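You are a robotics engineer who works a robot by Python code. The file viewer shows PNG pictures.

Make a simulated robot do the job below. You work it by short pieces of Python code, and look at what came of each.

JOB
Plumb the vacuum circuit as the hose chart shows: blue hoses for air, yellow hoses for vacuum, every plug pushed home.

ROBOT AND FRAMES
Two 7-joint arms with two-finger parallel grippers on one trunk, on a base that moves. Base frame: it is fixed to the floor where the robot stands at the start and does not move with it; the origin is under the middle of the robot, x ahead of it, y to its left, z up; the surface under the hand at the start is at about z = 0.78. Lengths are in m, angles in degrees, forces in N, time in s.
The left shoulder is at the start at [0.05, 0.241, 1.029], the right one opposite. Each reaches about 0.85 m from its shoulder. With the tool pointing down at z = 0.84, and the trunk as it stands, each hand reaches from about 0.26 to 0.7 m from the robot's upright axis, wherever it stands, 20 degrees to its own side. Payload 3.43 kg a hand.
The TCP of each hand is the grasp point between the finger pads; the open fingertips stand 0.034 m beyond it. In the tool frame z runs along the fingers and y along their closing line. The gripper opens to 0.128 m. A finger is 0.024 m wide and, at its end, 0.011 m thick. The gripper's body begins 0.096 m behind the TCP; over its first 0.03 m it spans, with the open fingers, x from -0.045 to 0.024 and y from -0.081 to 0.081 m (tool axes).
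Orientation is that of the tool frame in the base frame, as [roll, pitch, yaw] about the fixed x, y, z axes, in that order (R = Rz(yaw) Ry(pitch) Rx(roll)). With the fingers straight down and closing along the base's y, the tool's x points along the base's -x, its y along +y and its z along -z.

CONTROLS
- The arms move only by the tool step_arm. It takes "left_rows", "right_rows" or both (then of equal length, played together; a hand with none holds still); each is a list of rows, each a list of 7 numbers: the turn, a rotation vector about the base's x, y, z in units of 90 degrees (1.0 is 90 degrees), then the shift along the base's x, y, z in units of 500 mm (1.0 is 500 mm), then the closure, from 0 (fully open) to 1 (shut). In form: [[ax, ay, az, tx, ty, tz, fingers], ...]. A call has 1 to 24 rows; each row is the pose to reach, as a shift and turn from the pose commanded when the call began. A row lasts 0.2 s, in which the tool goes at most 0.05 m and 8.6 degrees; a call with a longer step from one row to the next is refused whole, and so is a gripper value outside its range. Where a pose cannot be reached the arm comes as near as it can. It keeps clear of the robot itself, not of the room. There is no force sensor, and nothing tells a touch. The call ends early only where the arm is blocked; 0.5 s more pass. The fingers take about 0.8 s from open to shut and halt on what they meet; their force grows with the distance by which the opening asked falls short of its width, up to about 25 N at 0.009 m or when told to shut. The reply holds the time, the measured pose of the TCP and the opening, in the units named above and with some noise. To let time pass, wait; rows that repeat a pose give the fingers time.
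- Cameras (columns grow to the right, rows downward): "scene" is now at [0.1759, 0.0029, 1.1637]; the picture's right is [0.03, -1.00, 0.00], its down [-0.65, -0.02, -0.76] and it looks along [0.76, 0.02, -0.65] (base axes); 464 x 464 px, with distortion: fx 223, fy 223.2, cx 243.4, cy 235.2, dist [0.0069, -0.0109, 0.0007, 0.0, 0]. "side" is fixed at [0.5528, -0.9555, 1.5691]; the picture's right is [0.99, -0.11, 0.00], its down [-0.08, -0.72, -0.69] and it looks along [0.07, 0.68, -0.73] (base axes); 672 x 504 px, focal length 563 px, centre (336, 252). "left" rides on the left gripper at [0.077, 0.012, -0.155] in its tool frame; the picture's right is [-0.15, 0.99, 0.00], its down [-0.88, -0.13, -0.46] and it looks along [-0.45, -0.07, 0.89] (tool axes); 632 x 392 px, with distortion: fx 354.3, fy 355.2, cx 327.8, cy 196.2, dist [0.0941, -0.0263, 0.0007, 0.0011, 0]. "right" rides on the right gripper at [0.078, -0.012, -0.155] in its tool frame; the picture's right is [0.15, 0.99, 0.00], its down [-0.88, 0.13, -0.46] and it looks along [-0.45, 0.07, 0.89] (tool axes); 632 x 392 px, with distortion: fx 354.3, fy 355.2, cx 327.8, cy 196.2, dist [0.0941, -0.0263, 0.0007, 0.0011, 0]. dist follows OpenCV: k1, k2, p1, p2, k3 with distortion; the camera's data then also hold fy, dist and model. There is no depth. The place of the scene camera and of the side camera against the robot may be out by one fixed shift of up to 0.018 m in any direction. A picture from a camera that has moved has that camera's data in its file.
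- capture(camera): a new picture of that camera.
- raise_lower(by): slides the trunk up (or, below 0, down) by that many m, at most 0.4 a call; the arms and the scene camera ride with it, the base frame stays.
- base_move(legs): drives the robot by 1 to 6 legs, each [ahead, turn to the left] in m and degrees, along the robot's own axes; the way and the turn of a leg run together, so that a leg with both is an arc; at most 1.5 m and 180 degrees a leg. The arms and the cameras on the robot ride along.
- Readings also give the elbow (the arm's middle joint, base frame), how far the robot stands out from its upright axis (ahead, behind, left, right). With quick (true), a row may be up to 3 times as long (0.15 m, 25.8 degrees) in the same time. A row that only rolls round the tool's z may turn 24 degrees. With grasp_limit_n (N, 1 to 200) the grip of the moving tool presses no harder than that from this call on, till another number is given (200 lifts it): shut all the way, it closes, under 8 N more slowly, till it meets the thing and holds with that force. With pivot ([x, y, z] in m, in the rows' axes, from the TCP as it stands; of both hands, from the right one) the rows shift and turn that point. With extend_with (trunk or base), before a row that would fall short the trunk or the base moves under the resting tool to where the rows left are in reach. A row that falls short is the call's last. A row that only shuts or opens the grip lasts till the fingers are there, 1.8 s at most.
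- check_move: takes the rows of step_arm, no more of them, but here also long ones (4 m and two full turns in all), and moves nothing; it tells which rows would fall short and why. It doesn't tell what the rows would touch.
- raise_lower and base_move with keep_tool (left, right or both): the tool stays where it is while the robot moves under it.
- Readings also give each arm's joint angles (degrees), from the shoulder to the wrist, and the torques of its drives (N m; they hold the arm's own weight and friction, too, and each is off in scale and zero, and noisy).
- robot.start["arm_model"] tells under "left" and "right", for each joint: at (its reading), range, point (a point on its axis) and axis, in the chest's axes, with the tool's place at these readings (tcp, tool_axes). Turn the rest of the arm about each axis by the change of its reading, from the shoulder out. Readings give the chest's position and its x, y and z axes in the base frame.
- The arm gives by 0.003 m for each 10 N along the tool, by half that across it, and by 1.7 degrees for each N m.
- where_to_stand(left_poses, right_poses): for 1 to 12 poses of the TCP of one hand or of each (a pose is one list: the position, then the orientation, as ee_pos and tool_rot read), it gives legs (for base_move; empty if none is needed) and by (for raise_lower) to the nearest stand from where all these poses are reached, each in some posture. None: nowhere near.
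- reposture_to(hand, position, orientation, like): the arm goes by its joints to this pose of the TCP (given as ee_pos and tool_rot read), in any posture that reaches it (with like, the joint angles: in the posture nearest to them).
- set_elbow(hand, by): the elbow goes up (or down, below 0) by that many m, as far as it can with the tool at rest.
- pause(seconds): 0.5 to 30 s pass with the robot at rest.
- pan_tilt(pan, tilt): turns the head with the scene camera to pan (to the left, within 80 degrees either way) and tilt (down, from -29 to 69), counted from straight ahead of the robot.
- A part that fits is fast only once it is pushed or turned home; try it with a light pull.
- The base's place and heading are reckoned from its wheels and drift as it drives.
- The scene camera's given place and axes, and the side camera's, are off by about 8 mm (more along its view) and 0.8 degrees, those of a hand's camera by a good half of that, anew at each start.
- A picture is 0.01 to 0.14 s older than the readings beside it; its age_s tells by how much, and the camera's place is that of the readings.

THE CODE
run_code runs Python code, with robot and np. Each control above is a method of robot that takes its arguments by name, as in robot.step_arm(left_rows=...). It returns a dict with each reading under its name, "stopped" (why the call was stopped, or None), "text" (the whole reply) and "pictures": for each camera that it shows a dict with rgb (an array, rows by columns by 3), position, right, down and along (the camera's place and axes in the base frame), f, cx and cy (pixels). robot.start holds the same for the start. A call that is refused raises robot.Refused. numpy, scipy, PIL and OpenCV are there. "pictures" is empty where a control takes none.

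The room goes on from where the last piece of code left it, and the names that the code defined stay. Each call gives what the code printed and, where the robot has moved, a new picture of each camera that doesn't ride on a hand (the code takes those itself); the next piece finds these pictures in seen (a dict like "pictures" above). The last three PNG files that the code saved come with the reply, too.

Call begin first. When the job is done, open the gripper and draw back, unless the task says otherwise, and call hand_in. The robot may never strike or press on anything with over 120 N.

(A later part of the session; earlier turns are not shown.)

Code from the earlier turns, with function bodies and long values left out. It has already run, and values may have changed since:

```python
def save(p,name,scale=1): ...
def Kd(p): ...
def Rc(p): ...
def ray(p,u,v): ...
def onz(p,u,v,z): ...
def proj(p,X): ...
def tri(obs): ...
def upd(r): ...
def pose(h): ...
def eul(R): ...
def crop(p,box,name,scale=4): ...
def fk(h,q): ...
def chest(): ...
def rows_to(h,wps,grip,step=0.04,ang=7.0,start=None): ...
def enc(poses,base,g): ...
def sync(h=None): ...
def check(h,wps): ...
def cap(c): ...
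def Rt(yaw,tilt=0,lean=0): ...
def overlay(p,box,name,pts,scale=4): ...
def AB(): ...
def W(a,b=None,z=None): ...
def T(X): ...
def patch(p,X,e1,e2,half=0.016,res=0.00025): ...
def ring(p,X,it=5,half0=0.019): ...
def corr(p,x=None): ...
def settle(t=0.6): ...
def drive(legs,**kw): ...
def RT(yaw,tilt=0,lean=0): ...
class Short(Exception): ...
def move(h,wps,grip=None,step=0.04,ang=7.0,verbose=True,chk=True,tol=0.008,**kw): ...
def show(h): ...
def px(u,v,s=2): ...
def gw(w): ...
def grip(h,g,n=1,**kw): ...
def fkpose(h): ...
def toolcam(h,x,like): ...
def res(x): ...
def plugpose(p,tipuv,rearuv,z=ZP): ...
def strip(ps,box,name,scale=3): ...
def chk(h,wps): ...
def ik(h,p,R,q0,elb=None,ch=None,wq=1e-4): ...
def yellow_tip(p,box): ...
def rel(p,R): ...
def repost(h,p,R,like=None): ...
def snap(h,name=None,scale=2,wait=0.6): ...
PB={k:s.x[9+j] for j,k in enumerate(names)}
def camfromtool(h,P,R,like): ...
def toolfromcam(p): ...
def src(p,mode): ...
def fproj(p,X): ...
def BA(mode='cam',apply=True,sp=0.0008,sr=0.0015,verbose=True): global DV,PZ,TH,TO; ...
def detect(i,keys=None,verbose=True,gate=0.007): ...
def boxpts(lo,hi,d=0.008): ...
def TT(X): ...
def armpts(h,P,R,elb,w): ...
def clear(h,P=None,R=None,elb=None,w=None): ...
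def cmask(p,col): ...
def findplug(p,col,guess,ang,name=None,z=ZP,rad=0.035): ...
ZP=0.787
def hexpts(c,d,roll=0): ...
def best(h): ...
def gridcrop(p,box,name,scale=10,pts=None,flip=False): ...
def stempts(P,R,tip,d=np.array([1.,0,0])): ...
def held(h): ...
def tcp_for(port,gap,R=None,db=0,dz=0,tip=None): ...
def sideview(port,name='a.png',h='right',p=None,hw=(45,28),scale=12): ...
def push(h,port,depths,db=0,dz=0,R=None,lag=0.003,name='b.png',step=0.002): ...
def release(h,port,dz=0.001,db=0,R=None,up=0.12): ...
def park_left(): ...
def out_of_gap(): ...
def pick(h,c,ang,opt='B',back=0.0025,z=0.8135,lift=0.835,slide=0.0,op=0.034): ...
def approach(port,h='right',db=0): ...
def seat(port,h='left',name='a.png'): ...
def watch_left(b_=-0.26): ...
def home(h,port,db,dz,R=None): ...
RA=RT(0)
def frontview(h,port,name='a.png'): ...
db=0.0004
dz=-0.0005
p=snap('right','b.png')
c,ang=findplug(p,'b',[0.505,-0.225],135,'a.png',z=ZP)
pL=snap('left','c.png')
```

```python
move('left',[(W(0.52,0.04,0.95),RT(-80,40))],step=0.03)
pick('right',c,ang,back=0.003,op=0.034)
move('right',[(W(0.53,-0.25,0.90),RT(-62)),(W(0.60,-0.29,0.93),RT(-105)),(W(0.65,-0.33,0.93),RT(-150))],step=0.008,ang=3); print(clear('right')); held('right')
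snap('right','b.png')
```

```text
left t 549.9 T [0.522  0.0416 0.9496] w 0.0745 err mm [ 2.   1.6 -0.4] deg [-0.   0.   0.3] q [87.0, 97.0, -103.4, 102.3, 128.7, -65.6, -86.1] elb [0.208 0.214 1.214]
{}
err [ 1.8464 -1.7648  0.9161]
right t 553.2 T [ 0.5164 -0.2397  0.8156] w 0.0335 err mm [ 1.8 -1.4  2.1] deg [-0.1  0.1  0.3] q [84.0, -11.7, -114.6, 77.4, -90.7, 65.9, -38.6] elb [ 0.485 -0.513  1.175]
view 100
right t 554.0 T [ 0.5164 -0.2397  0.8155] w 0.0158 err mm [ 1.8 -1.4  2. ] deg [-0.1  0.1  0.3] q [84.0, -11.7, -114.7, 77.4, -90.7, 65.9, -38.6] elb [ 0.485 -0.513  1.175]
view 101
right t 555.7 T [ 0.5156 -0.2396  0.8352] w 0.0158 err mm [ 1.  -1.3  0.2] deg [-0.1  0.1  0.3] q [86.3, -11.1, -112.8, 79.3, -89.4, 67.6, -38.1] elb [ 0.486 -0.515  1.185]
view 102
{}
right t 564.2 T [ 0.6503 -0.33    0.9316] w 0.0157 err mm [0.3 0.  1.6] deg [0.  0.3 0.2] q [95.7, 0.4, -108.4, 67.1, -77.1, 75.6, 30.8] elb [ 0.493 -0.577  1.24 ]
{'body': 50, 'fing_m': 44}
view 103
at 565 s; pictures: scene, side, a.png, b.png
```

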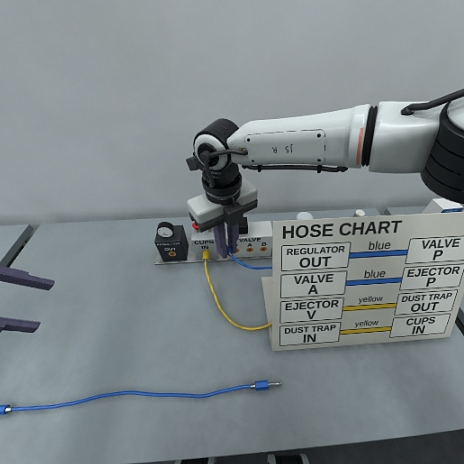

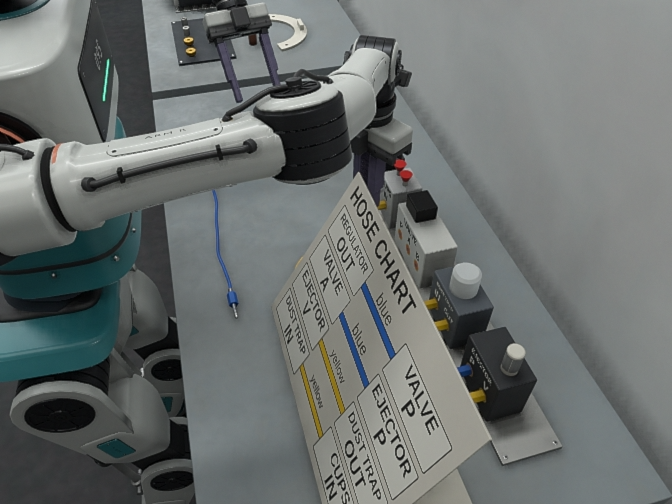

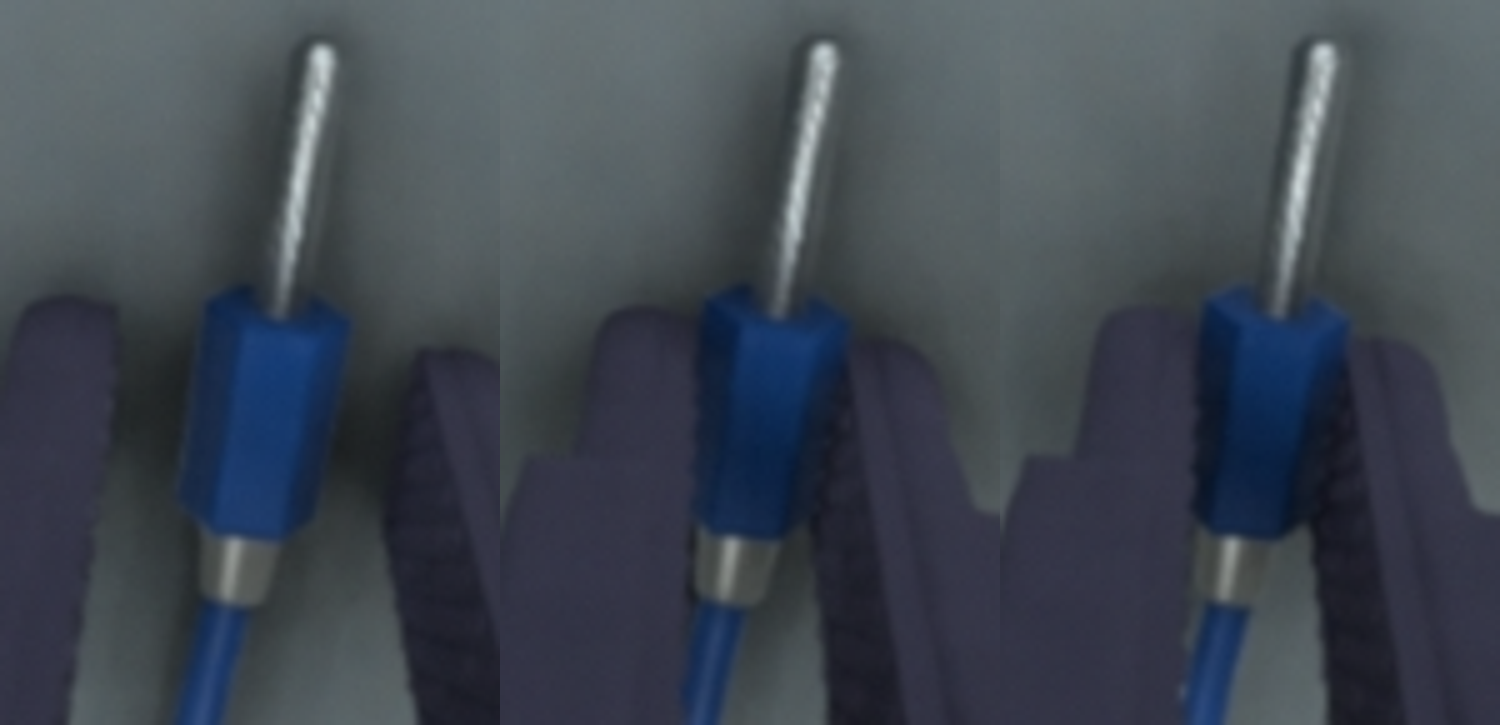

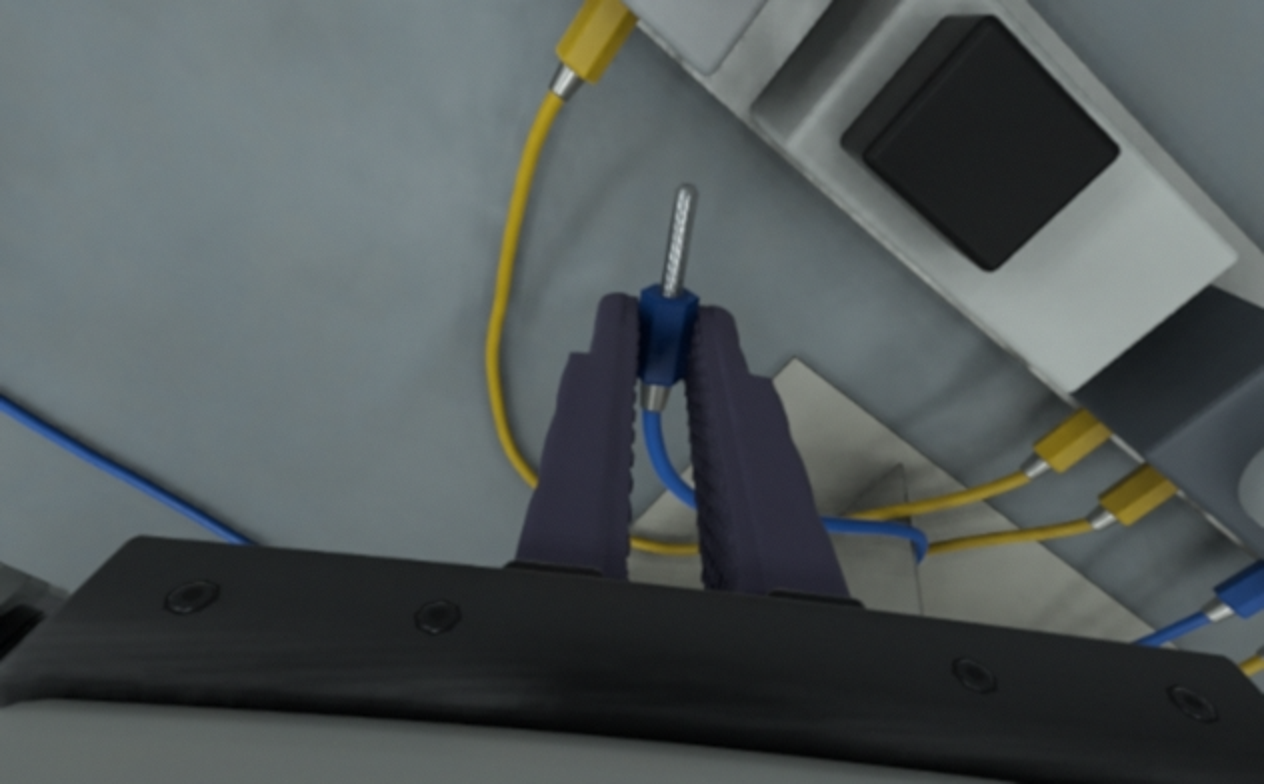

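```python
TIP=np.array([0.0457,0,0.0275])
move('right',[(W(0.655,-0.34,0.88),RT(-175)),tcp_for('vA',0.006,RT(180,3),dz=0.02),tcp_for('vA',0.004)],step=0.008,ang=3); print(clear('right')); held('right')
move('left',[(W(0.58,-0.06,0.93),RT(-78,48)),(W(0.605,-0.15,0.905),RT(-76,50))],step=0.03); print(clear('left'))
pL=snap('left','c.png'); pR=snap('right','b.png'); sideview('vA',p=pL,hw=(55,32),scale=11)
```

```text
right t 569.1 T [ 0.6623 -0.3923  0.8525] w 0.0157 err mm [ 1.  -1.6  0.8] deg [-0.1 -0.1  0.2] q [89.6, 6.5, -115.4, 68.1, -80.6, 66.3, 56.5] elb [ 0.494 -0.611  1.205]
{'fore': 28, 'wrist': 26, 'neck': 20, 'body': 31, 'body_m': 55, 'fing_m': 36}
left t 571.2 T [ 0.6064 -0.1496  0.9032] w 0.0745 err mm [ 1.4  0.4 -1.8] deg [0.3 0.1 0.2] q [78.9, 70.3, -107.3, 104.2, 133.8, -33.1, -75.1] elb [0.344 0.185 1.19 ]
{'fing_m': 48}
view 104
view 105
tip-port mm [-4.5 -1.4  0.8]
at 572 s; pictures: scene, side, c.png, b.png, a.png
```

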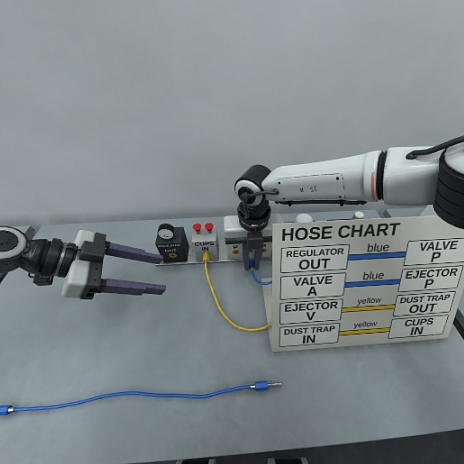

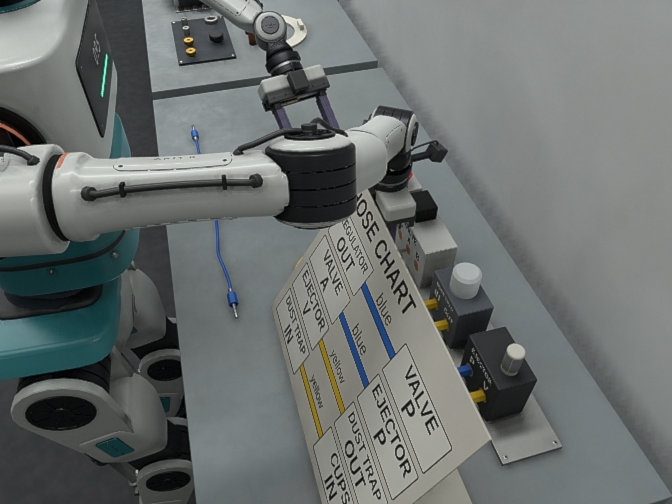

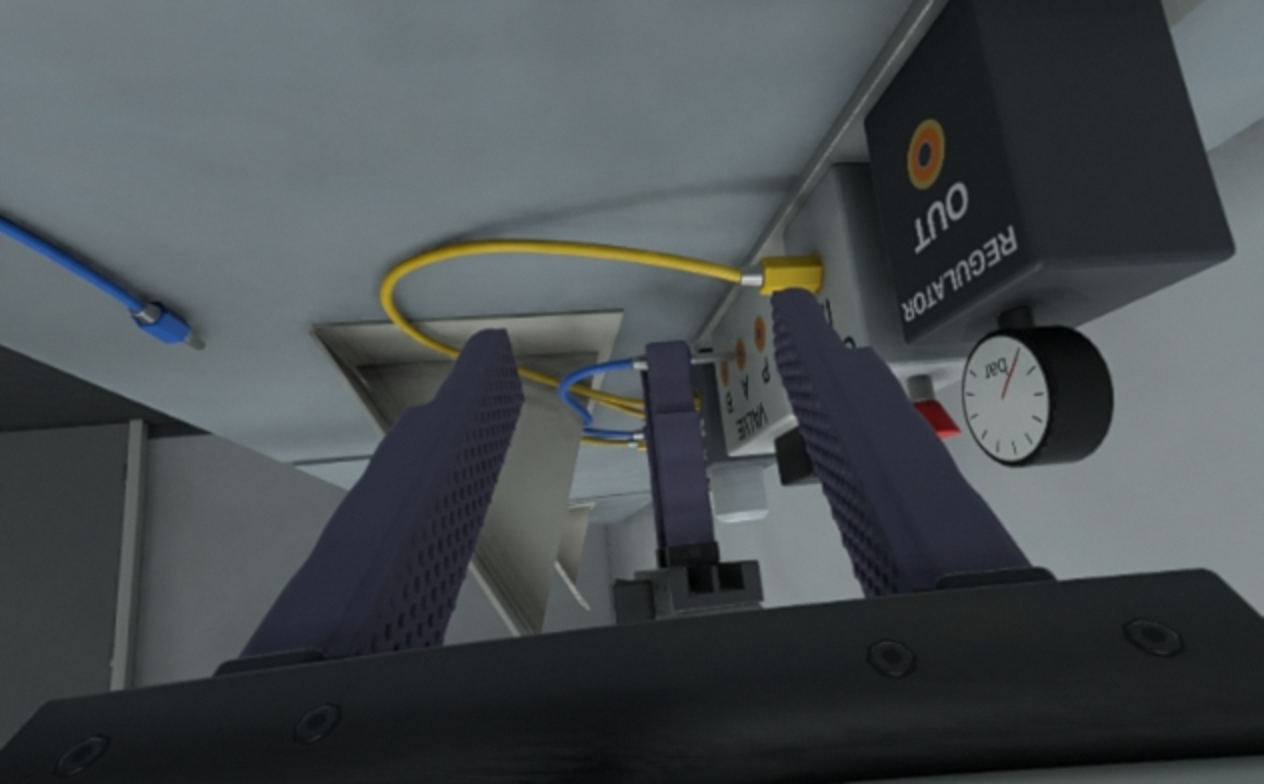

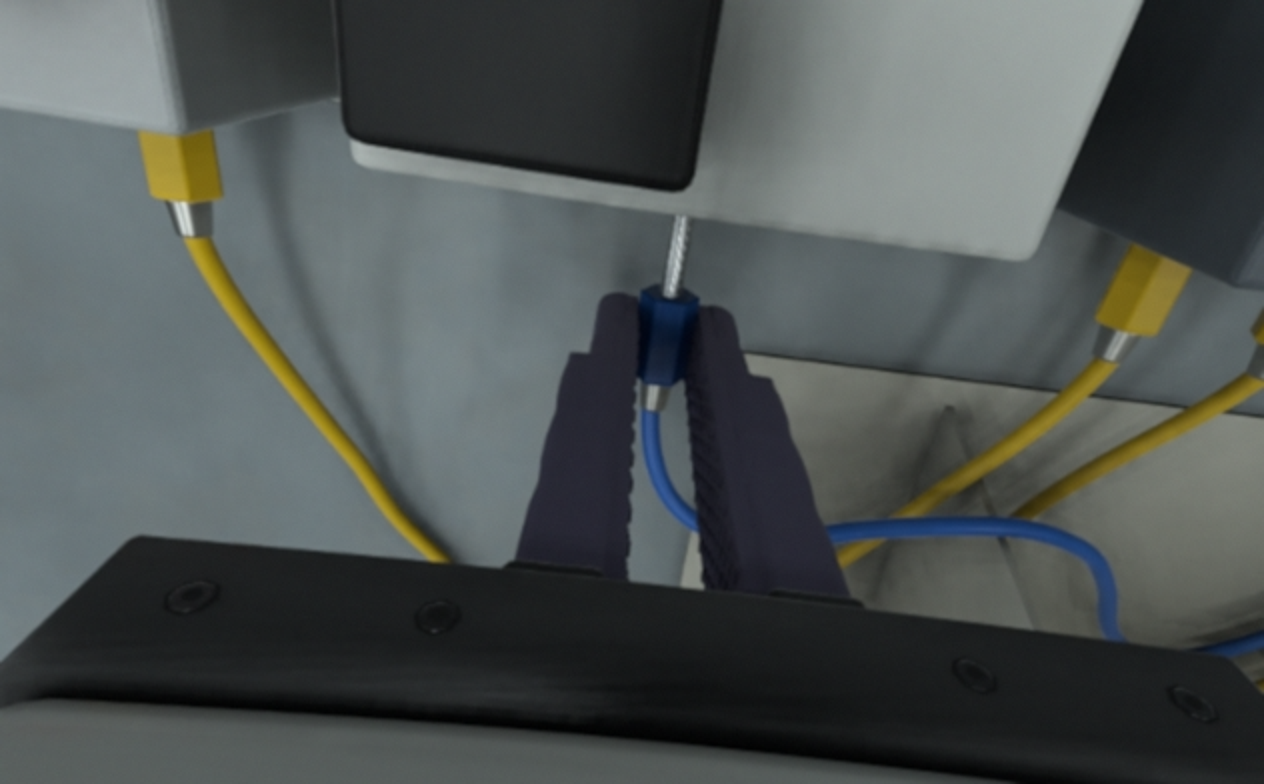

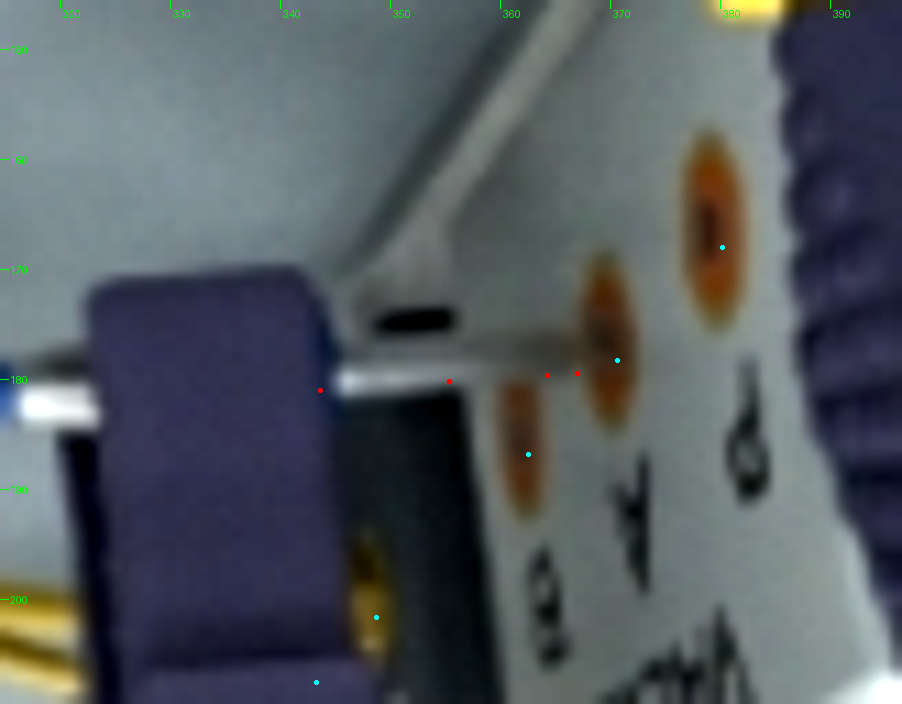

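```python
pc=corr(pR)
l=T(onz(pc,*px(349,166),0.877)); r_=T(onz(pc,*px(1035,263),0.877)); st=T(onz(pc,*px(682,218),0.824)); o=T(onz(pc,*px(191,219),0.824)); o2=T(onz(pc,*px(1117,345),0.824))
e1=st[1]-(l[1]+r_[1])/2; e2=st[1]-(o[1]+o2[1])/2-(PB['vA']-(PB['cups']+PB['dIN'])/2); print(l,r_,st,e1*1000,e2*1000)
db=float(np.clip(-(e1+e2)/2,-0.002,0.002)); dz=-0.0002
push('right','vA',[-0.001,0.002,0.005,0.008,0.012,0.016],db=db,dz=dz)
```

```text
[ 0.7119 -0.3251  0.877 ] [ 0.712  -0.4554  0.877 ] [ 0.6994 -0.3905  0.824 ] -0.29396995943203885 -0.42281988445358465
aim -1 at -0.6 err [ 0.4 -0.3  1.2] rot [-0.1 -0.1  0.1] w 0.0157 F~ 0.6 [-0.03, 0.16, 0.13]
aim 2 at 1.7 err [-0.3 -1.2  0.8] rot [-0.1 -0.1  0.1] w 0.0157 F~ 0.5 [-0.12, 0.06, 0.12]
aim 5 at 5.6 err [ 0.6 -0.8  0.7] rot [-0.1 -0.1  0.2] w 0.0157 F~ 0.7 [-0.12, 0.14, 0.17]
aim 8 at 7.7 err [-0.3 -1.   1.5] rot [-0.1  0.   0.3] w 0.0157 F~ 0.7 [-0.17, 0.09, 0.13]
aim 12 at 10.2 err [-1.8 -0.6  1.1] rot [-0.1  0.1  0.2] w 0.0157 F~ 2.8 [-0.6, -0.43, 0.09]
aim 16 at 15.4 err [-0.6 -0.2  0.9] rot [-0.1 -0.   0.2] w 0.0157 F~ 2.1 [-0.51, -0.22, 0.09]
at 577 s; pictures: scene, side, b.png
```

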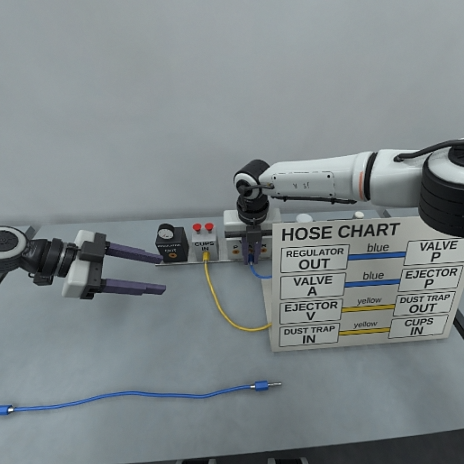

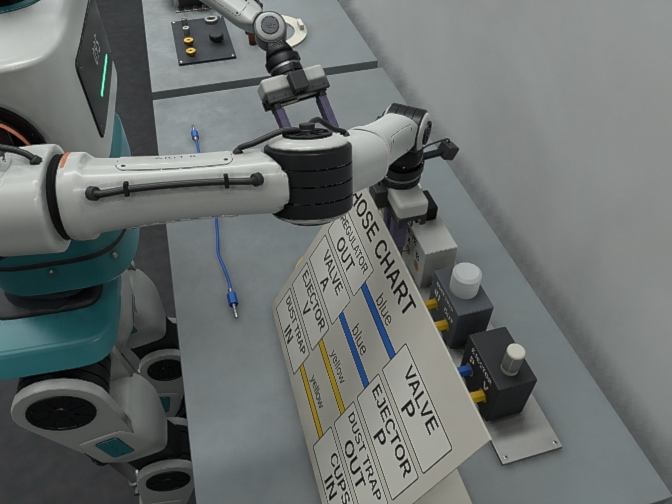

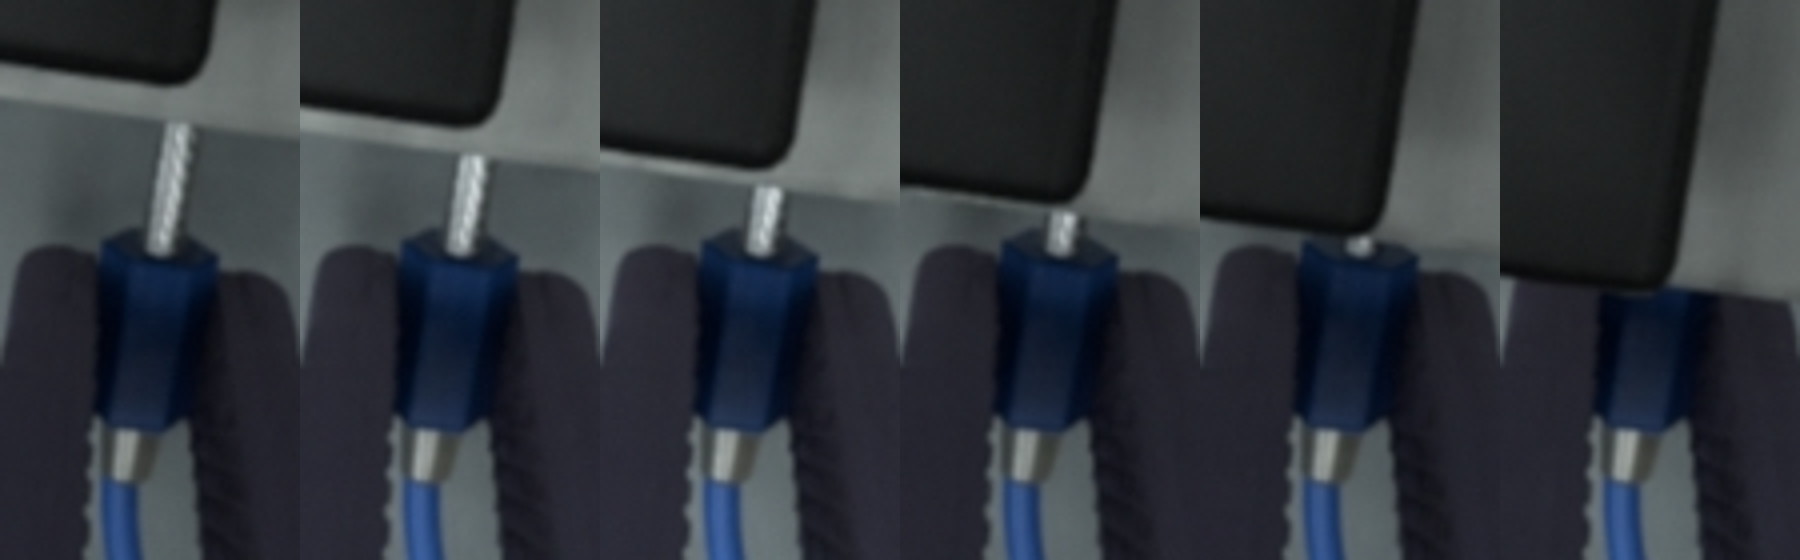

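```python
home('right','vA',db,dz)
release('right','vA',dz=dz,db=db)
seat('vA'); snap('right','b.png')
```

```text
aim 20 at 17.0 err [-3.  -1.   0.4] rot [-0.2  0.2  0.2] w 0.0157 F~ 4.7 [-0.91, -0.82, 0.01]
aim 24 at 19.5 err [-4.5 -0.4  0.1] rot [-0.3  0.6  0.2] w 0.0157 F~ 9.3 [-1.69, -1.77, -0.02]
aim 27 at 23.6 err [-3.4 -0.2  0. ] rot [-0.3  0.6  0.1] w 0.0157 F~ 8.9 [-1.6, -1.72, 0.01]
aim 30 at 26.9 err [-3.1 -0.7  0.4] rot [-0.3  0.6  0.2] w 0.0157 F~ 9.0 [-1.62, -1.73, 0.07]
aim 33 at 29.3 err [-3.7  0.1  0.3] rot [-0.   0.5  0.3] w 0.0157 F~ 7.7 [-1.59, -1.24, 0.07]
aim 36 at 30.0 err [-6.   0.6  0.6] rot [-0.3  0.6  0.3] w 0.0157 F~ 13.1 [-2.1, -2.74, -0.05]
aim 38 at 29.9 err [-8.1  1.   0.4] rot [-0.5  1.   0.3] w 0.0157 F~ 16.3 [-2.58, -3.41, 0.03]
aim 40 at 30.5 err [-9.5  0.9  0.6] rot [-0.6  1.3  0.3] w 0.0158 F~ 18.9 [-3.12, -3.87, 0.02]
halt
aim 30 at 29.4 err [-1.1  0.9 -0.1] rot [-0.3  0.5  0.2] w 0.0157 F~ 3.4 [-0.6, -0.67, 0.17]
aim 26 at 29.0 err [ 2.8  1.  -0.5] rot [-0.  -0.3  0.2] w 0.0157 F~ 4.0 [0.57, 0.89, 0.15]
aim 36 at 30.1 err [-6.4  0.3  0.7] rot [-0.4  0.7  0.3] w 0.0157 F~ 12.4 [-2.11, -2.49, 0.01]
aim 31 at 30.1 err [-0.9  1.1  0. ] rot [-0.2  0.4  0.2] w 0.0157 F~ 5.4 [-0.99, -1.03, 0.15]
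right t 586.7 T [ 0.6976 -0.3908  0.8524] w 0.0276 err mm [ 1.3 -0.4  0.9] deg [-0.2 -0.   0.3] q [86.3, 1.5, -113.6, 53.2, -78.6, 69.1, 47.1] elb [ 0.494 -0.583  1.191]
right t 590.0 T [ 0.6875 -0.3899  0.9741] w 0.0276 err mm [2.2 0.4 2.6] deg [-0.2 -0.1  0.3] q [99.2, 6.8, -108.4, 64.9, -74.3, 78.6, 51.8] elb [ 0.488 -0.61   1.262]
{'body': 45, 'fing_m': 40}
view 106
view 107
at 591 s; pictures: scene, side, a.png, b.png
```

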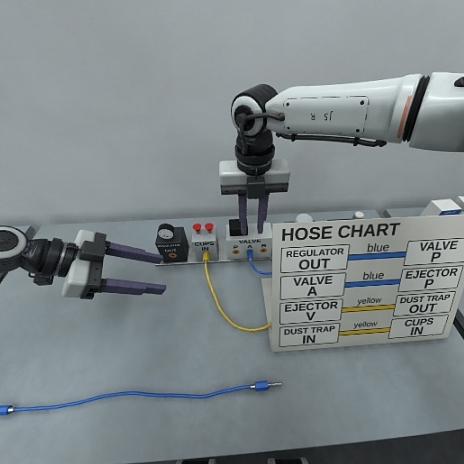

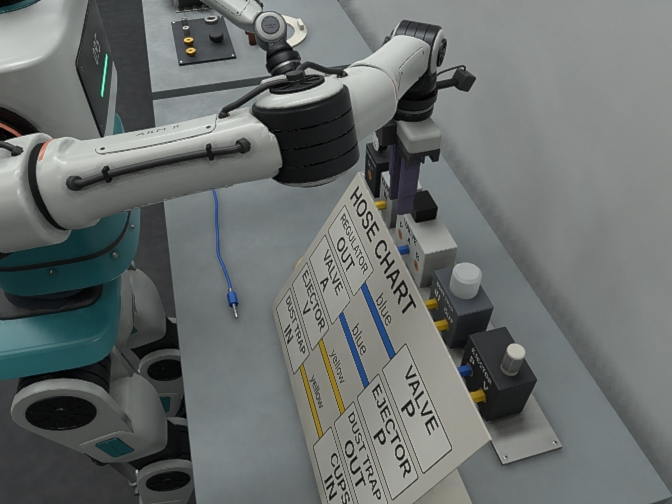

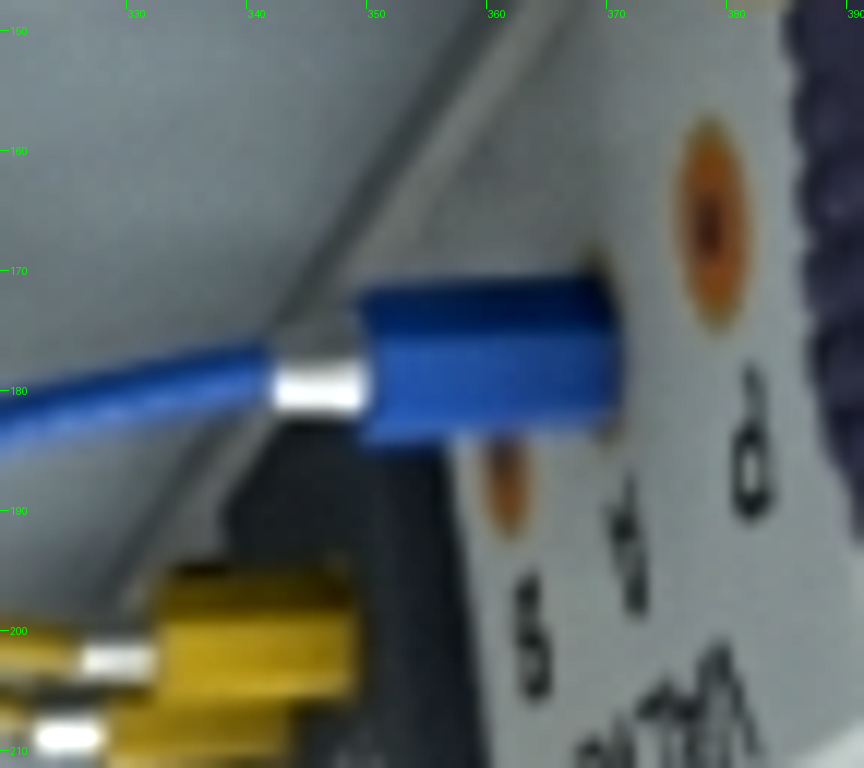

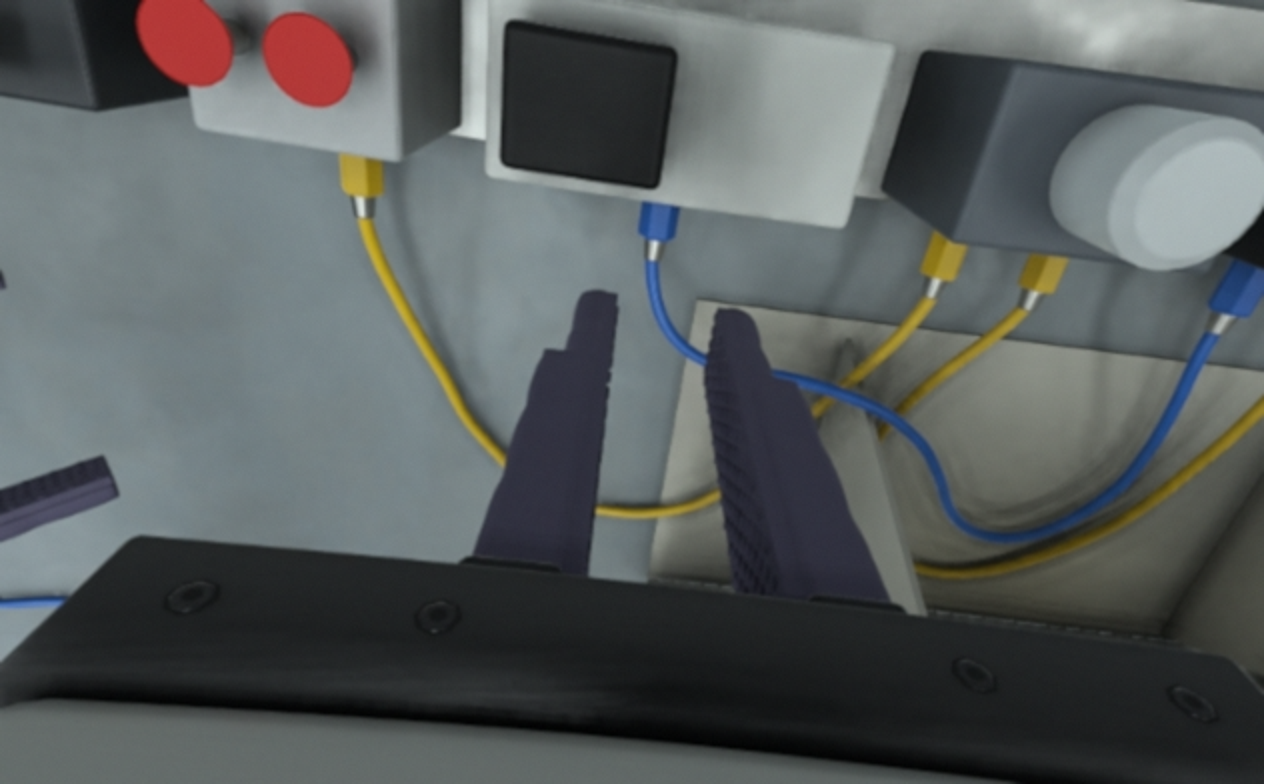

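```python
move('right',[(W(0.68,-0.40,1.12),RT(180)),(W(0.60,-0.62,1.17),RT(180))],step=0.03); print(clear('right'))
w=[(W(0.53,-0.20,0.97),RT(-80,15)),(W(0.41,-0.37,0.92),RT(-88,0)),(W(0.388,-0.385,0.88),RT(-90,0))]
print(chk('left',w+[(W(0.385,-0.39,0.814),RT(-90,0))]))
move('left',w,step=0.03,grip=gw(0.045)); print(clear('left'))
p=snap('left','b.png'); c,ang=findplug(p,'b',[0.385,-0.39],-90,'a.png',z=ZP)
```

```text
right t 594.2 T [ 0.6002 -0.6217  1.1711] w 0.0276 err mm [ 0.2 -1.7  1.1] deg [-0.1 -0.2  0.3] q [123.5, 46.1, -103.2, 89.8, -67.2, 101.4, 40.0] elb [ 0.366 -0.798  1.339]
{}
every row is in reach
left t 597.8 T [ 0.3887 -0.3842  0.8792] w 0.0448 err mm [ 0.7  0.8 -0.8] deg [ 0.4 -0.  -0.1] q [101.6, -5.6, -117.5, 116.0, 88.4, -59.6, 32.1] elb [ 0.509 -0.158  1.269]
{}
view 108
plug [ 0.3898 -0.389   0.787 ] ang -88.9
at 598 s; pictures: scene, side, b.png, a.png
```

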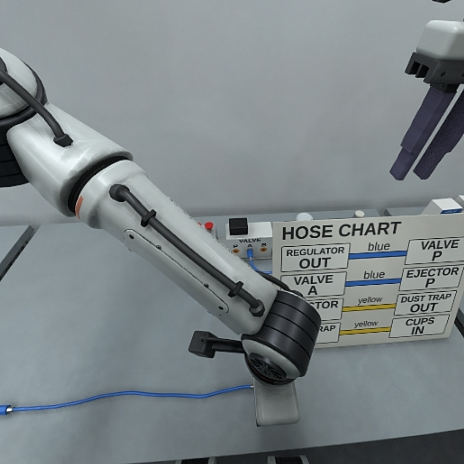

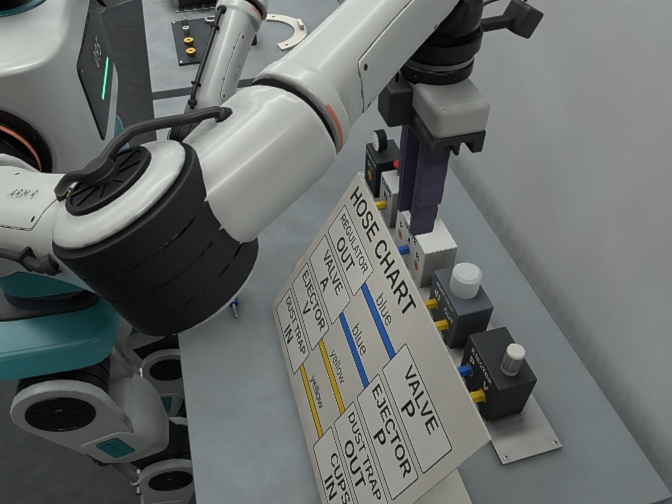

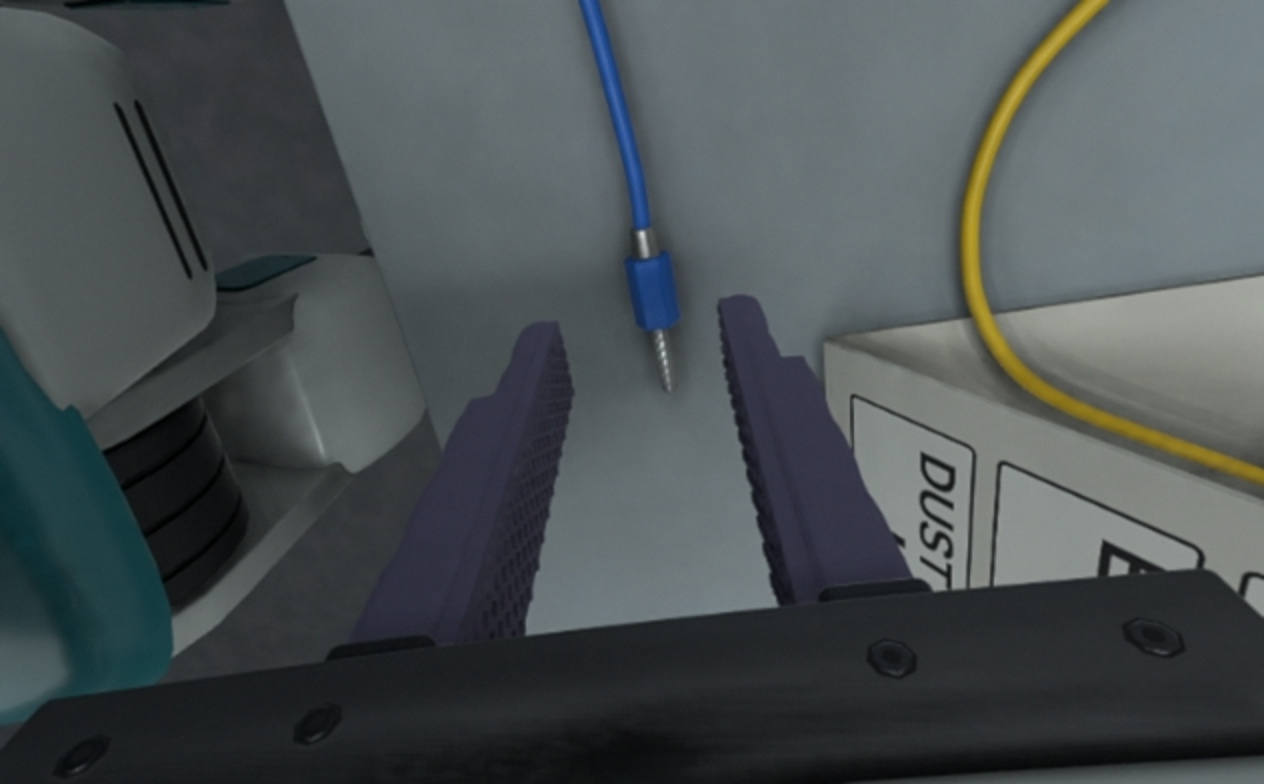

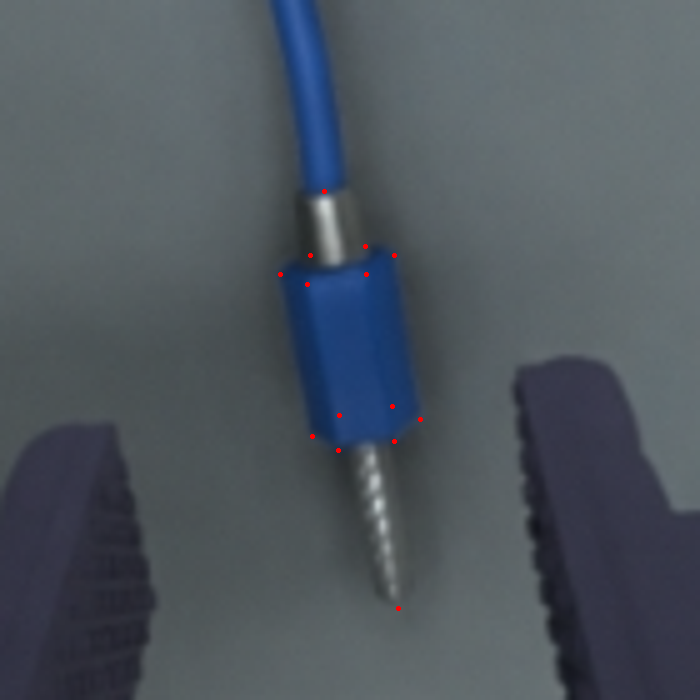

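```python
pick('left',c,ang,opt='A',back=0.003,op=0.032)
TIP=np.array([-0.046,0,0.0272]); TD=np.array([-1.,0,0])
move('left',[(W(0.40,-0.36,0.88),RT(-85)),(W(0.47,-0.29,0.92),RT(-65))],step=0.008,ang=3); print(clear('left')); held('left')
move('left',[(W(0.58,-0.30,0.92),RT(-30)),(W(0.64,-0.345,0.89),RT(-3)),tcp_for('vP',0.015,RA)],step=0.008,ang=3); print(clear('left')); held('left')
p=frontview('left','vP','c.png')
```

```text
{'fing': 48}
err [ 1.4247  1.8192 -1.0436]
left t 601.6 T [ 0.3894 -0.387   0.815 ] w 0.0312 err mm [0.5 0.1 1.5] deg [ 0.1  0.  -0.3] q [92.4, -7.8, -124.2, 110.2, 79.4, -57.1, 34.4] elb [ 0.509 -0.17   1.214]
view 109
left t 602.3 T [ 0.3893 -0.3872  0.8155] w 0.0158 err mm [ 0.4 -0.1  2. ] deg [0.1 0.  0.2] q [92.4, -7.7, -124.1, 110.3, 79.4, -57.1, 34.8] elb [ 0.509 -0.17   1.214]
view 110
left t 603.8 T [ 0.3898 -0.3875  0.8339] w 0.0158 err mm [ 1.  -0.4 -1.1] deg [0.1 0.  0.2] q [94.7, -6.6, -121.6, 112.3, 81.6, -58.6, 34.4] elb [ 0.51  -0.165  1.228]
view 111
{'fing': 51}
left t 608.5 T [ 0.4701 -0.2911  0.9203] w 0.0157 err mm [ 0.1 -1.1  0.3] deg [-0.1 -0.1 -0.2] q [106.7, 19.5, -118.5, 122.0, 91.9, -62.4, 36.0] elb [ 0.501 -0.023  1.292]
{}
left t 615.5 T [ 0.6494 -0.3511  0.8505] w 0.0157 err mm [-0.6 -0.3 -0.9] deg [-0.  -0.  -0.1] q [92.0, 2.9, -119.9, 69.0, 103.5, -63.2, 65.4] elb [ 0.52  -0.112  1.217]
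{'fore': 52, 'wrist': 40, 'neck': 39, 'body': 36, 'body_m': 48, 'fing_m': 49}
view 112
tip-port cam [-15.3   0.   -2.5] best [-14.7  -0.2  -0.9]
vB [ 0.  -0.3 -1.8] 215
at 616 s; pictures: scene, side, a.png, c.png, b.png
```

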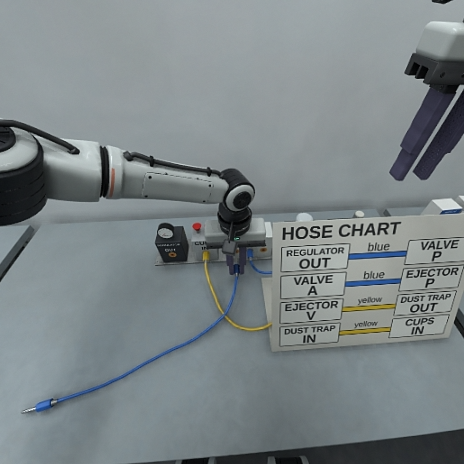

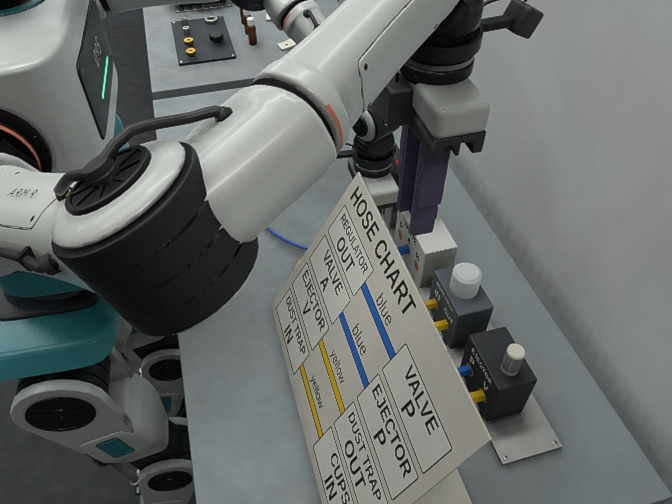

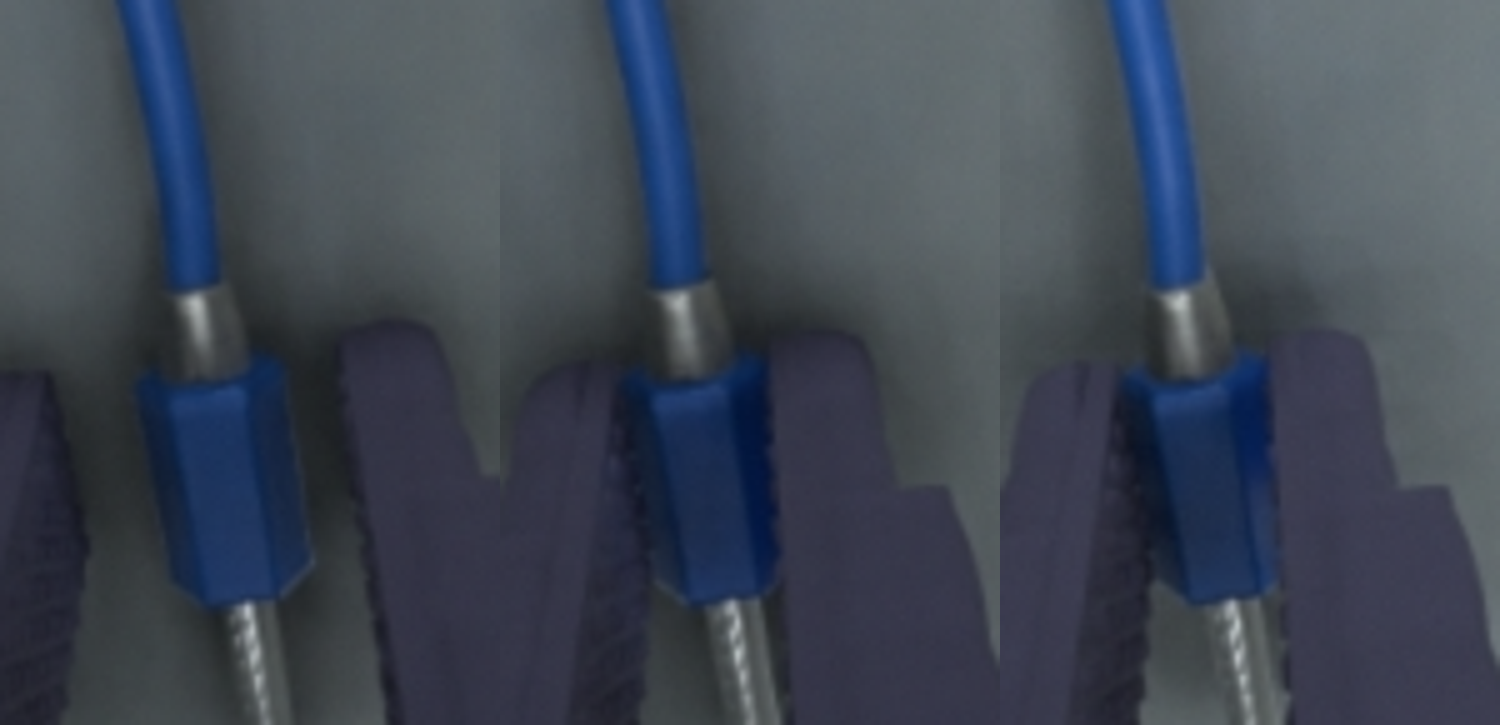

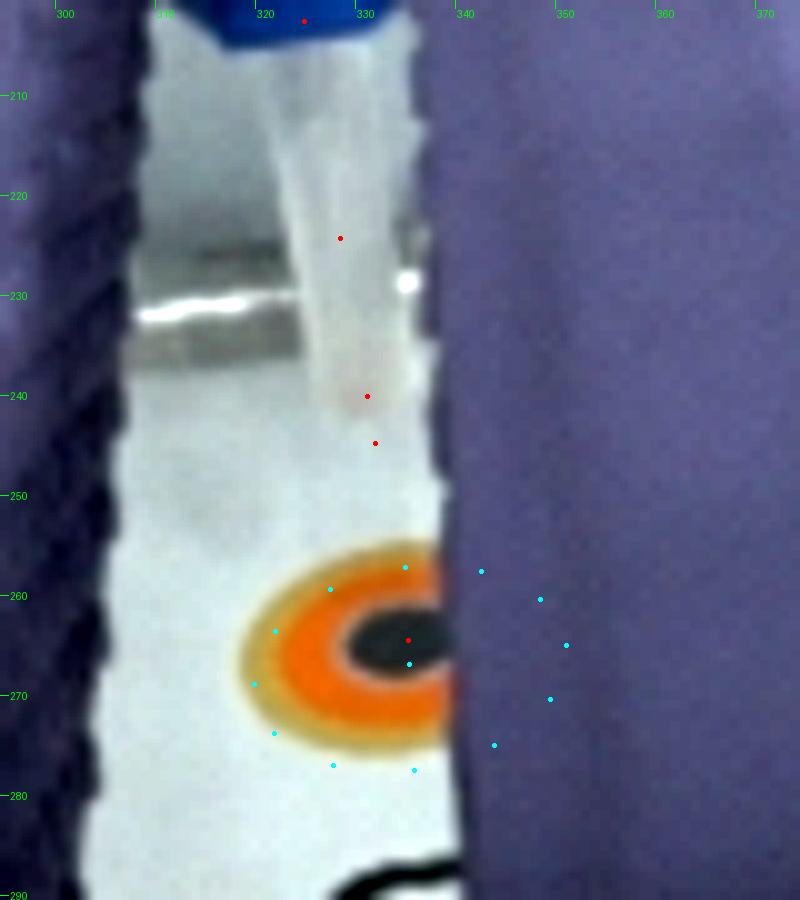

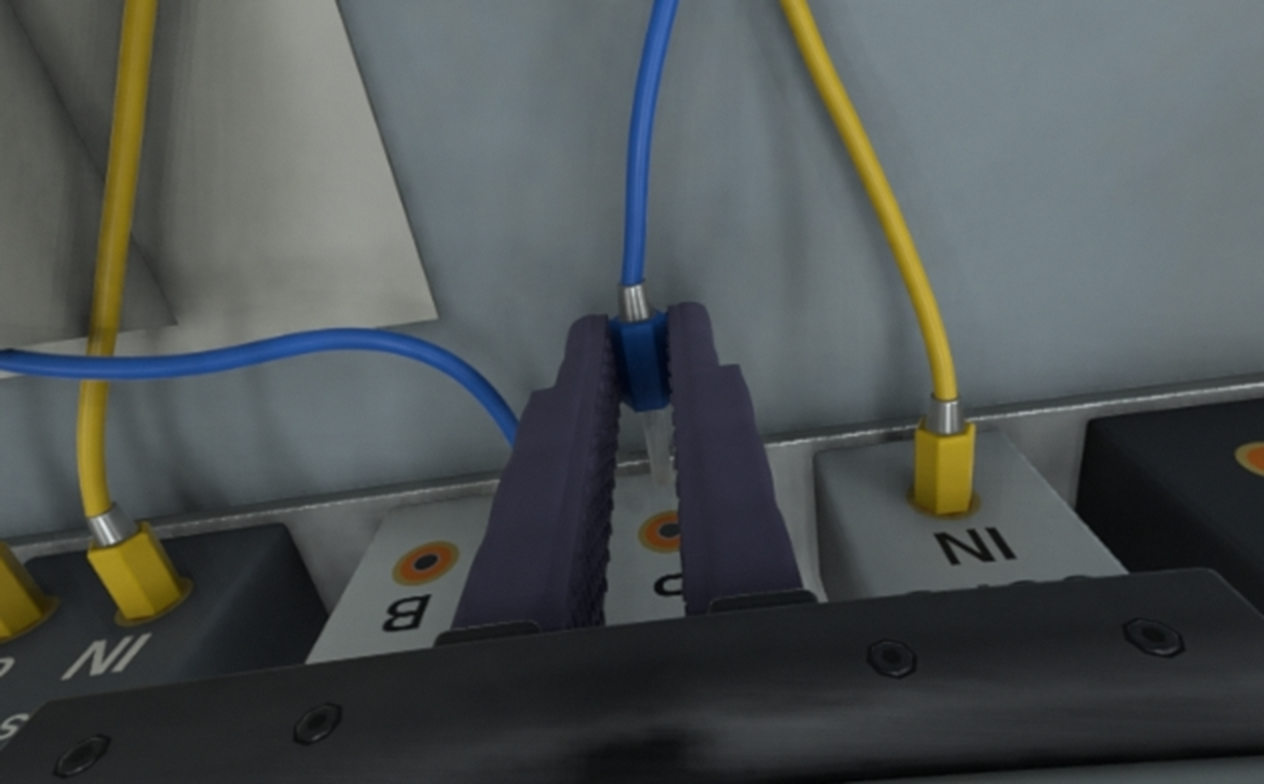

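```python
TIP=np.array([-0.0433,0,0.0278]); db=0.0; dz=0.0
move('left',[tcp_for('vP',0.004,RA,db,dz)],step=0.004)
d=push('left','vP',[-0.001,0.002,0.005,0.008,0.012,0.016],db=db,dz=dz,R=RA,name=None)
save(cap('left'),'b.png',2)
```

```text
left t 617.2 T [ 0.6647 -0.3513  0.851 ] w 0.0157 err mm [ 1.  -0.5 -1. ] deg [ 0.  0. -0.] q [90.8, 1.9, -118.9, 64.2, 104.2, -64.7, 62.0] elb [ 0.52  -0.117  1.211]
aim -1 at 0.1 err [ 1.1 -0.7 -0.7] rot [ 0.1 -0.1 -0.1] w 0.0157 F~ 0.3 [-0.06, 0.06, 0.05]
aim 2 at 3.4 err [ 1.4 -0.4 -0.5] rot [ 0.  -0.1 -0.1] w 0.0157 F~ 0.3 [-0.07, 0.03, 0.08]
aim 5 at 6.0 err [ 1.   0.1 -0.7] rot [ 0.1 -0.1  0. ] w 0.0157 F~ 0.2 [0.06, 0.0, -0.06]
aim 8 at 8.1 err [ 0.1  0.3 -0.6] rot [ 0.1 -0.  -0.1] w 0.0157 F~ 0.4 [0.02, 0.09, 0.02]
aim 12 at 11.1 err [-0.9  0.1  0.1] rot [ 0.1  0.1 -0.1] w 0.0157 F~ 2.0 [-0.35, 0.39, -0.08]
aim 16 at 15.4 err [-0.6 -0.  -0.3] rot [ 0.1  0.1 -0.1] w 0.0157 F~ 2.1 [-0.43, 0.33, -0.07]
at 621 s; pictures: scene, side, b.png
```

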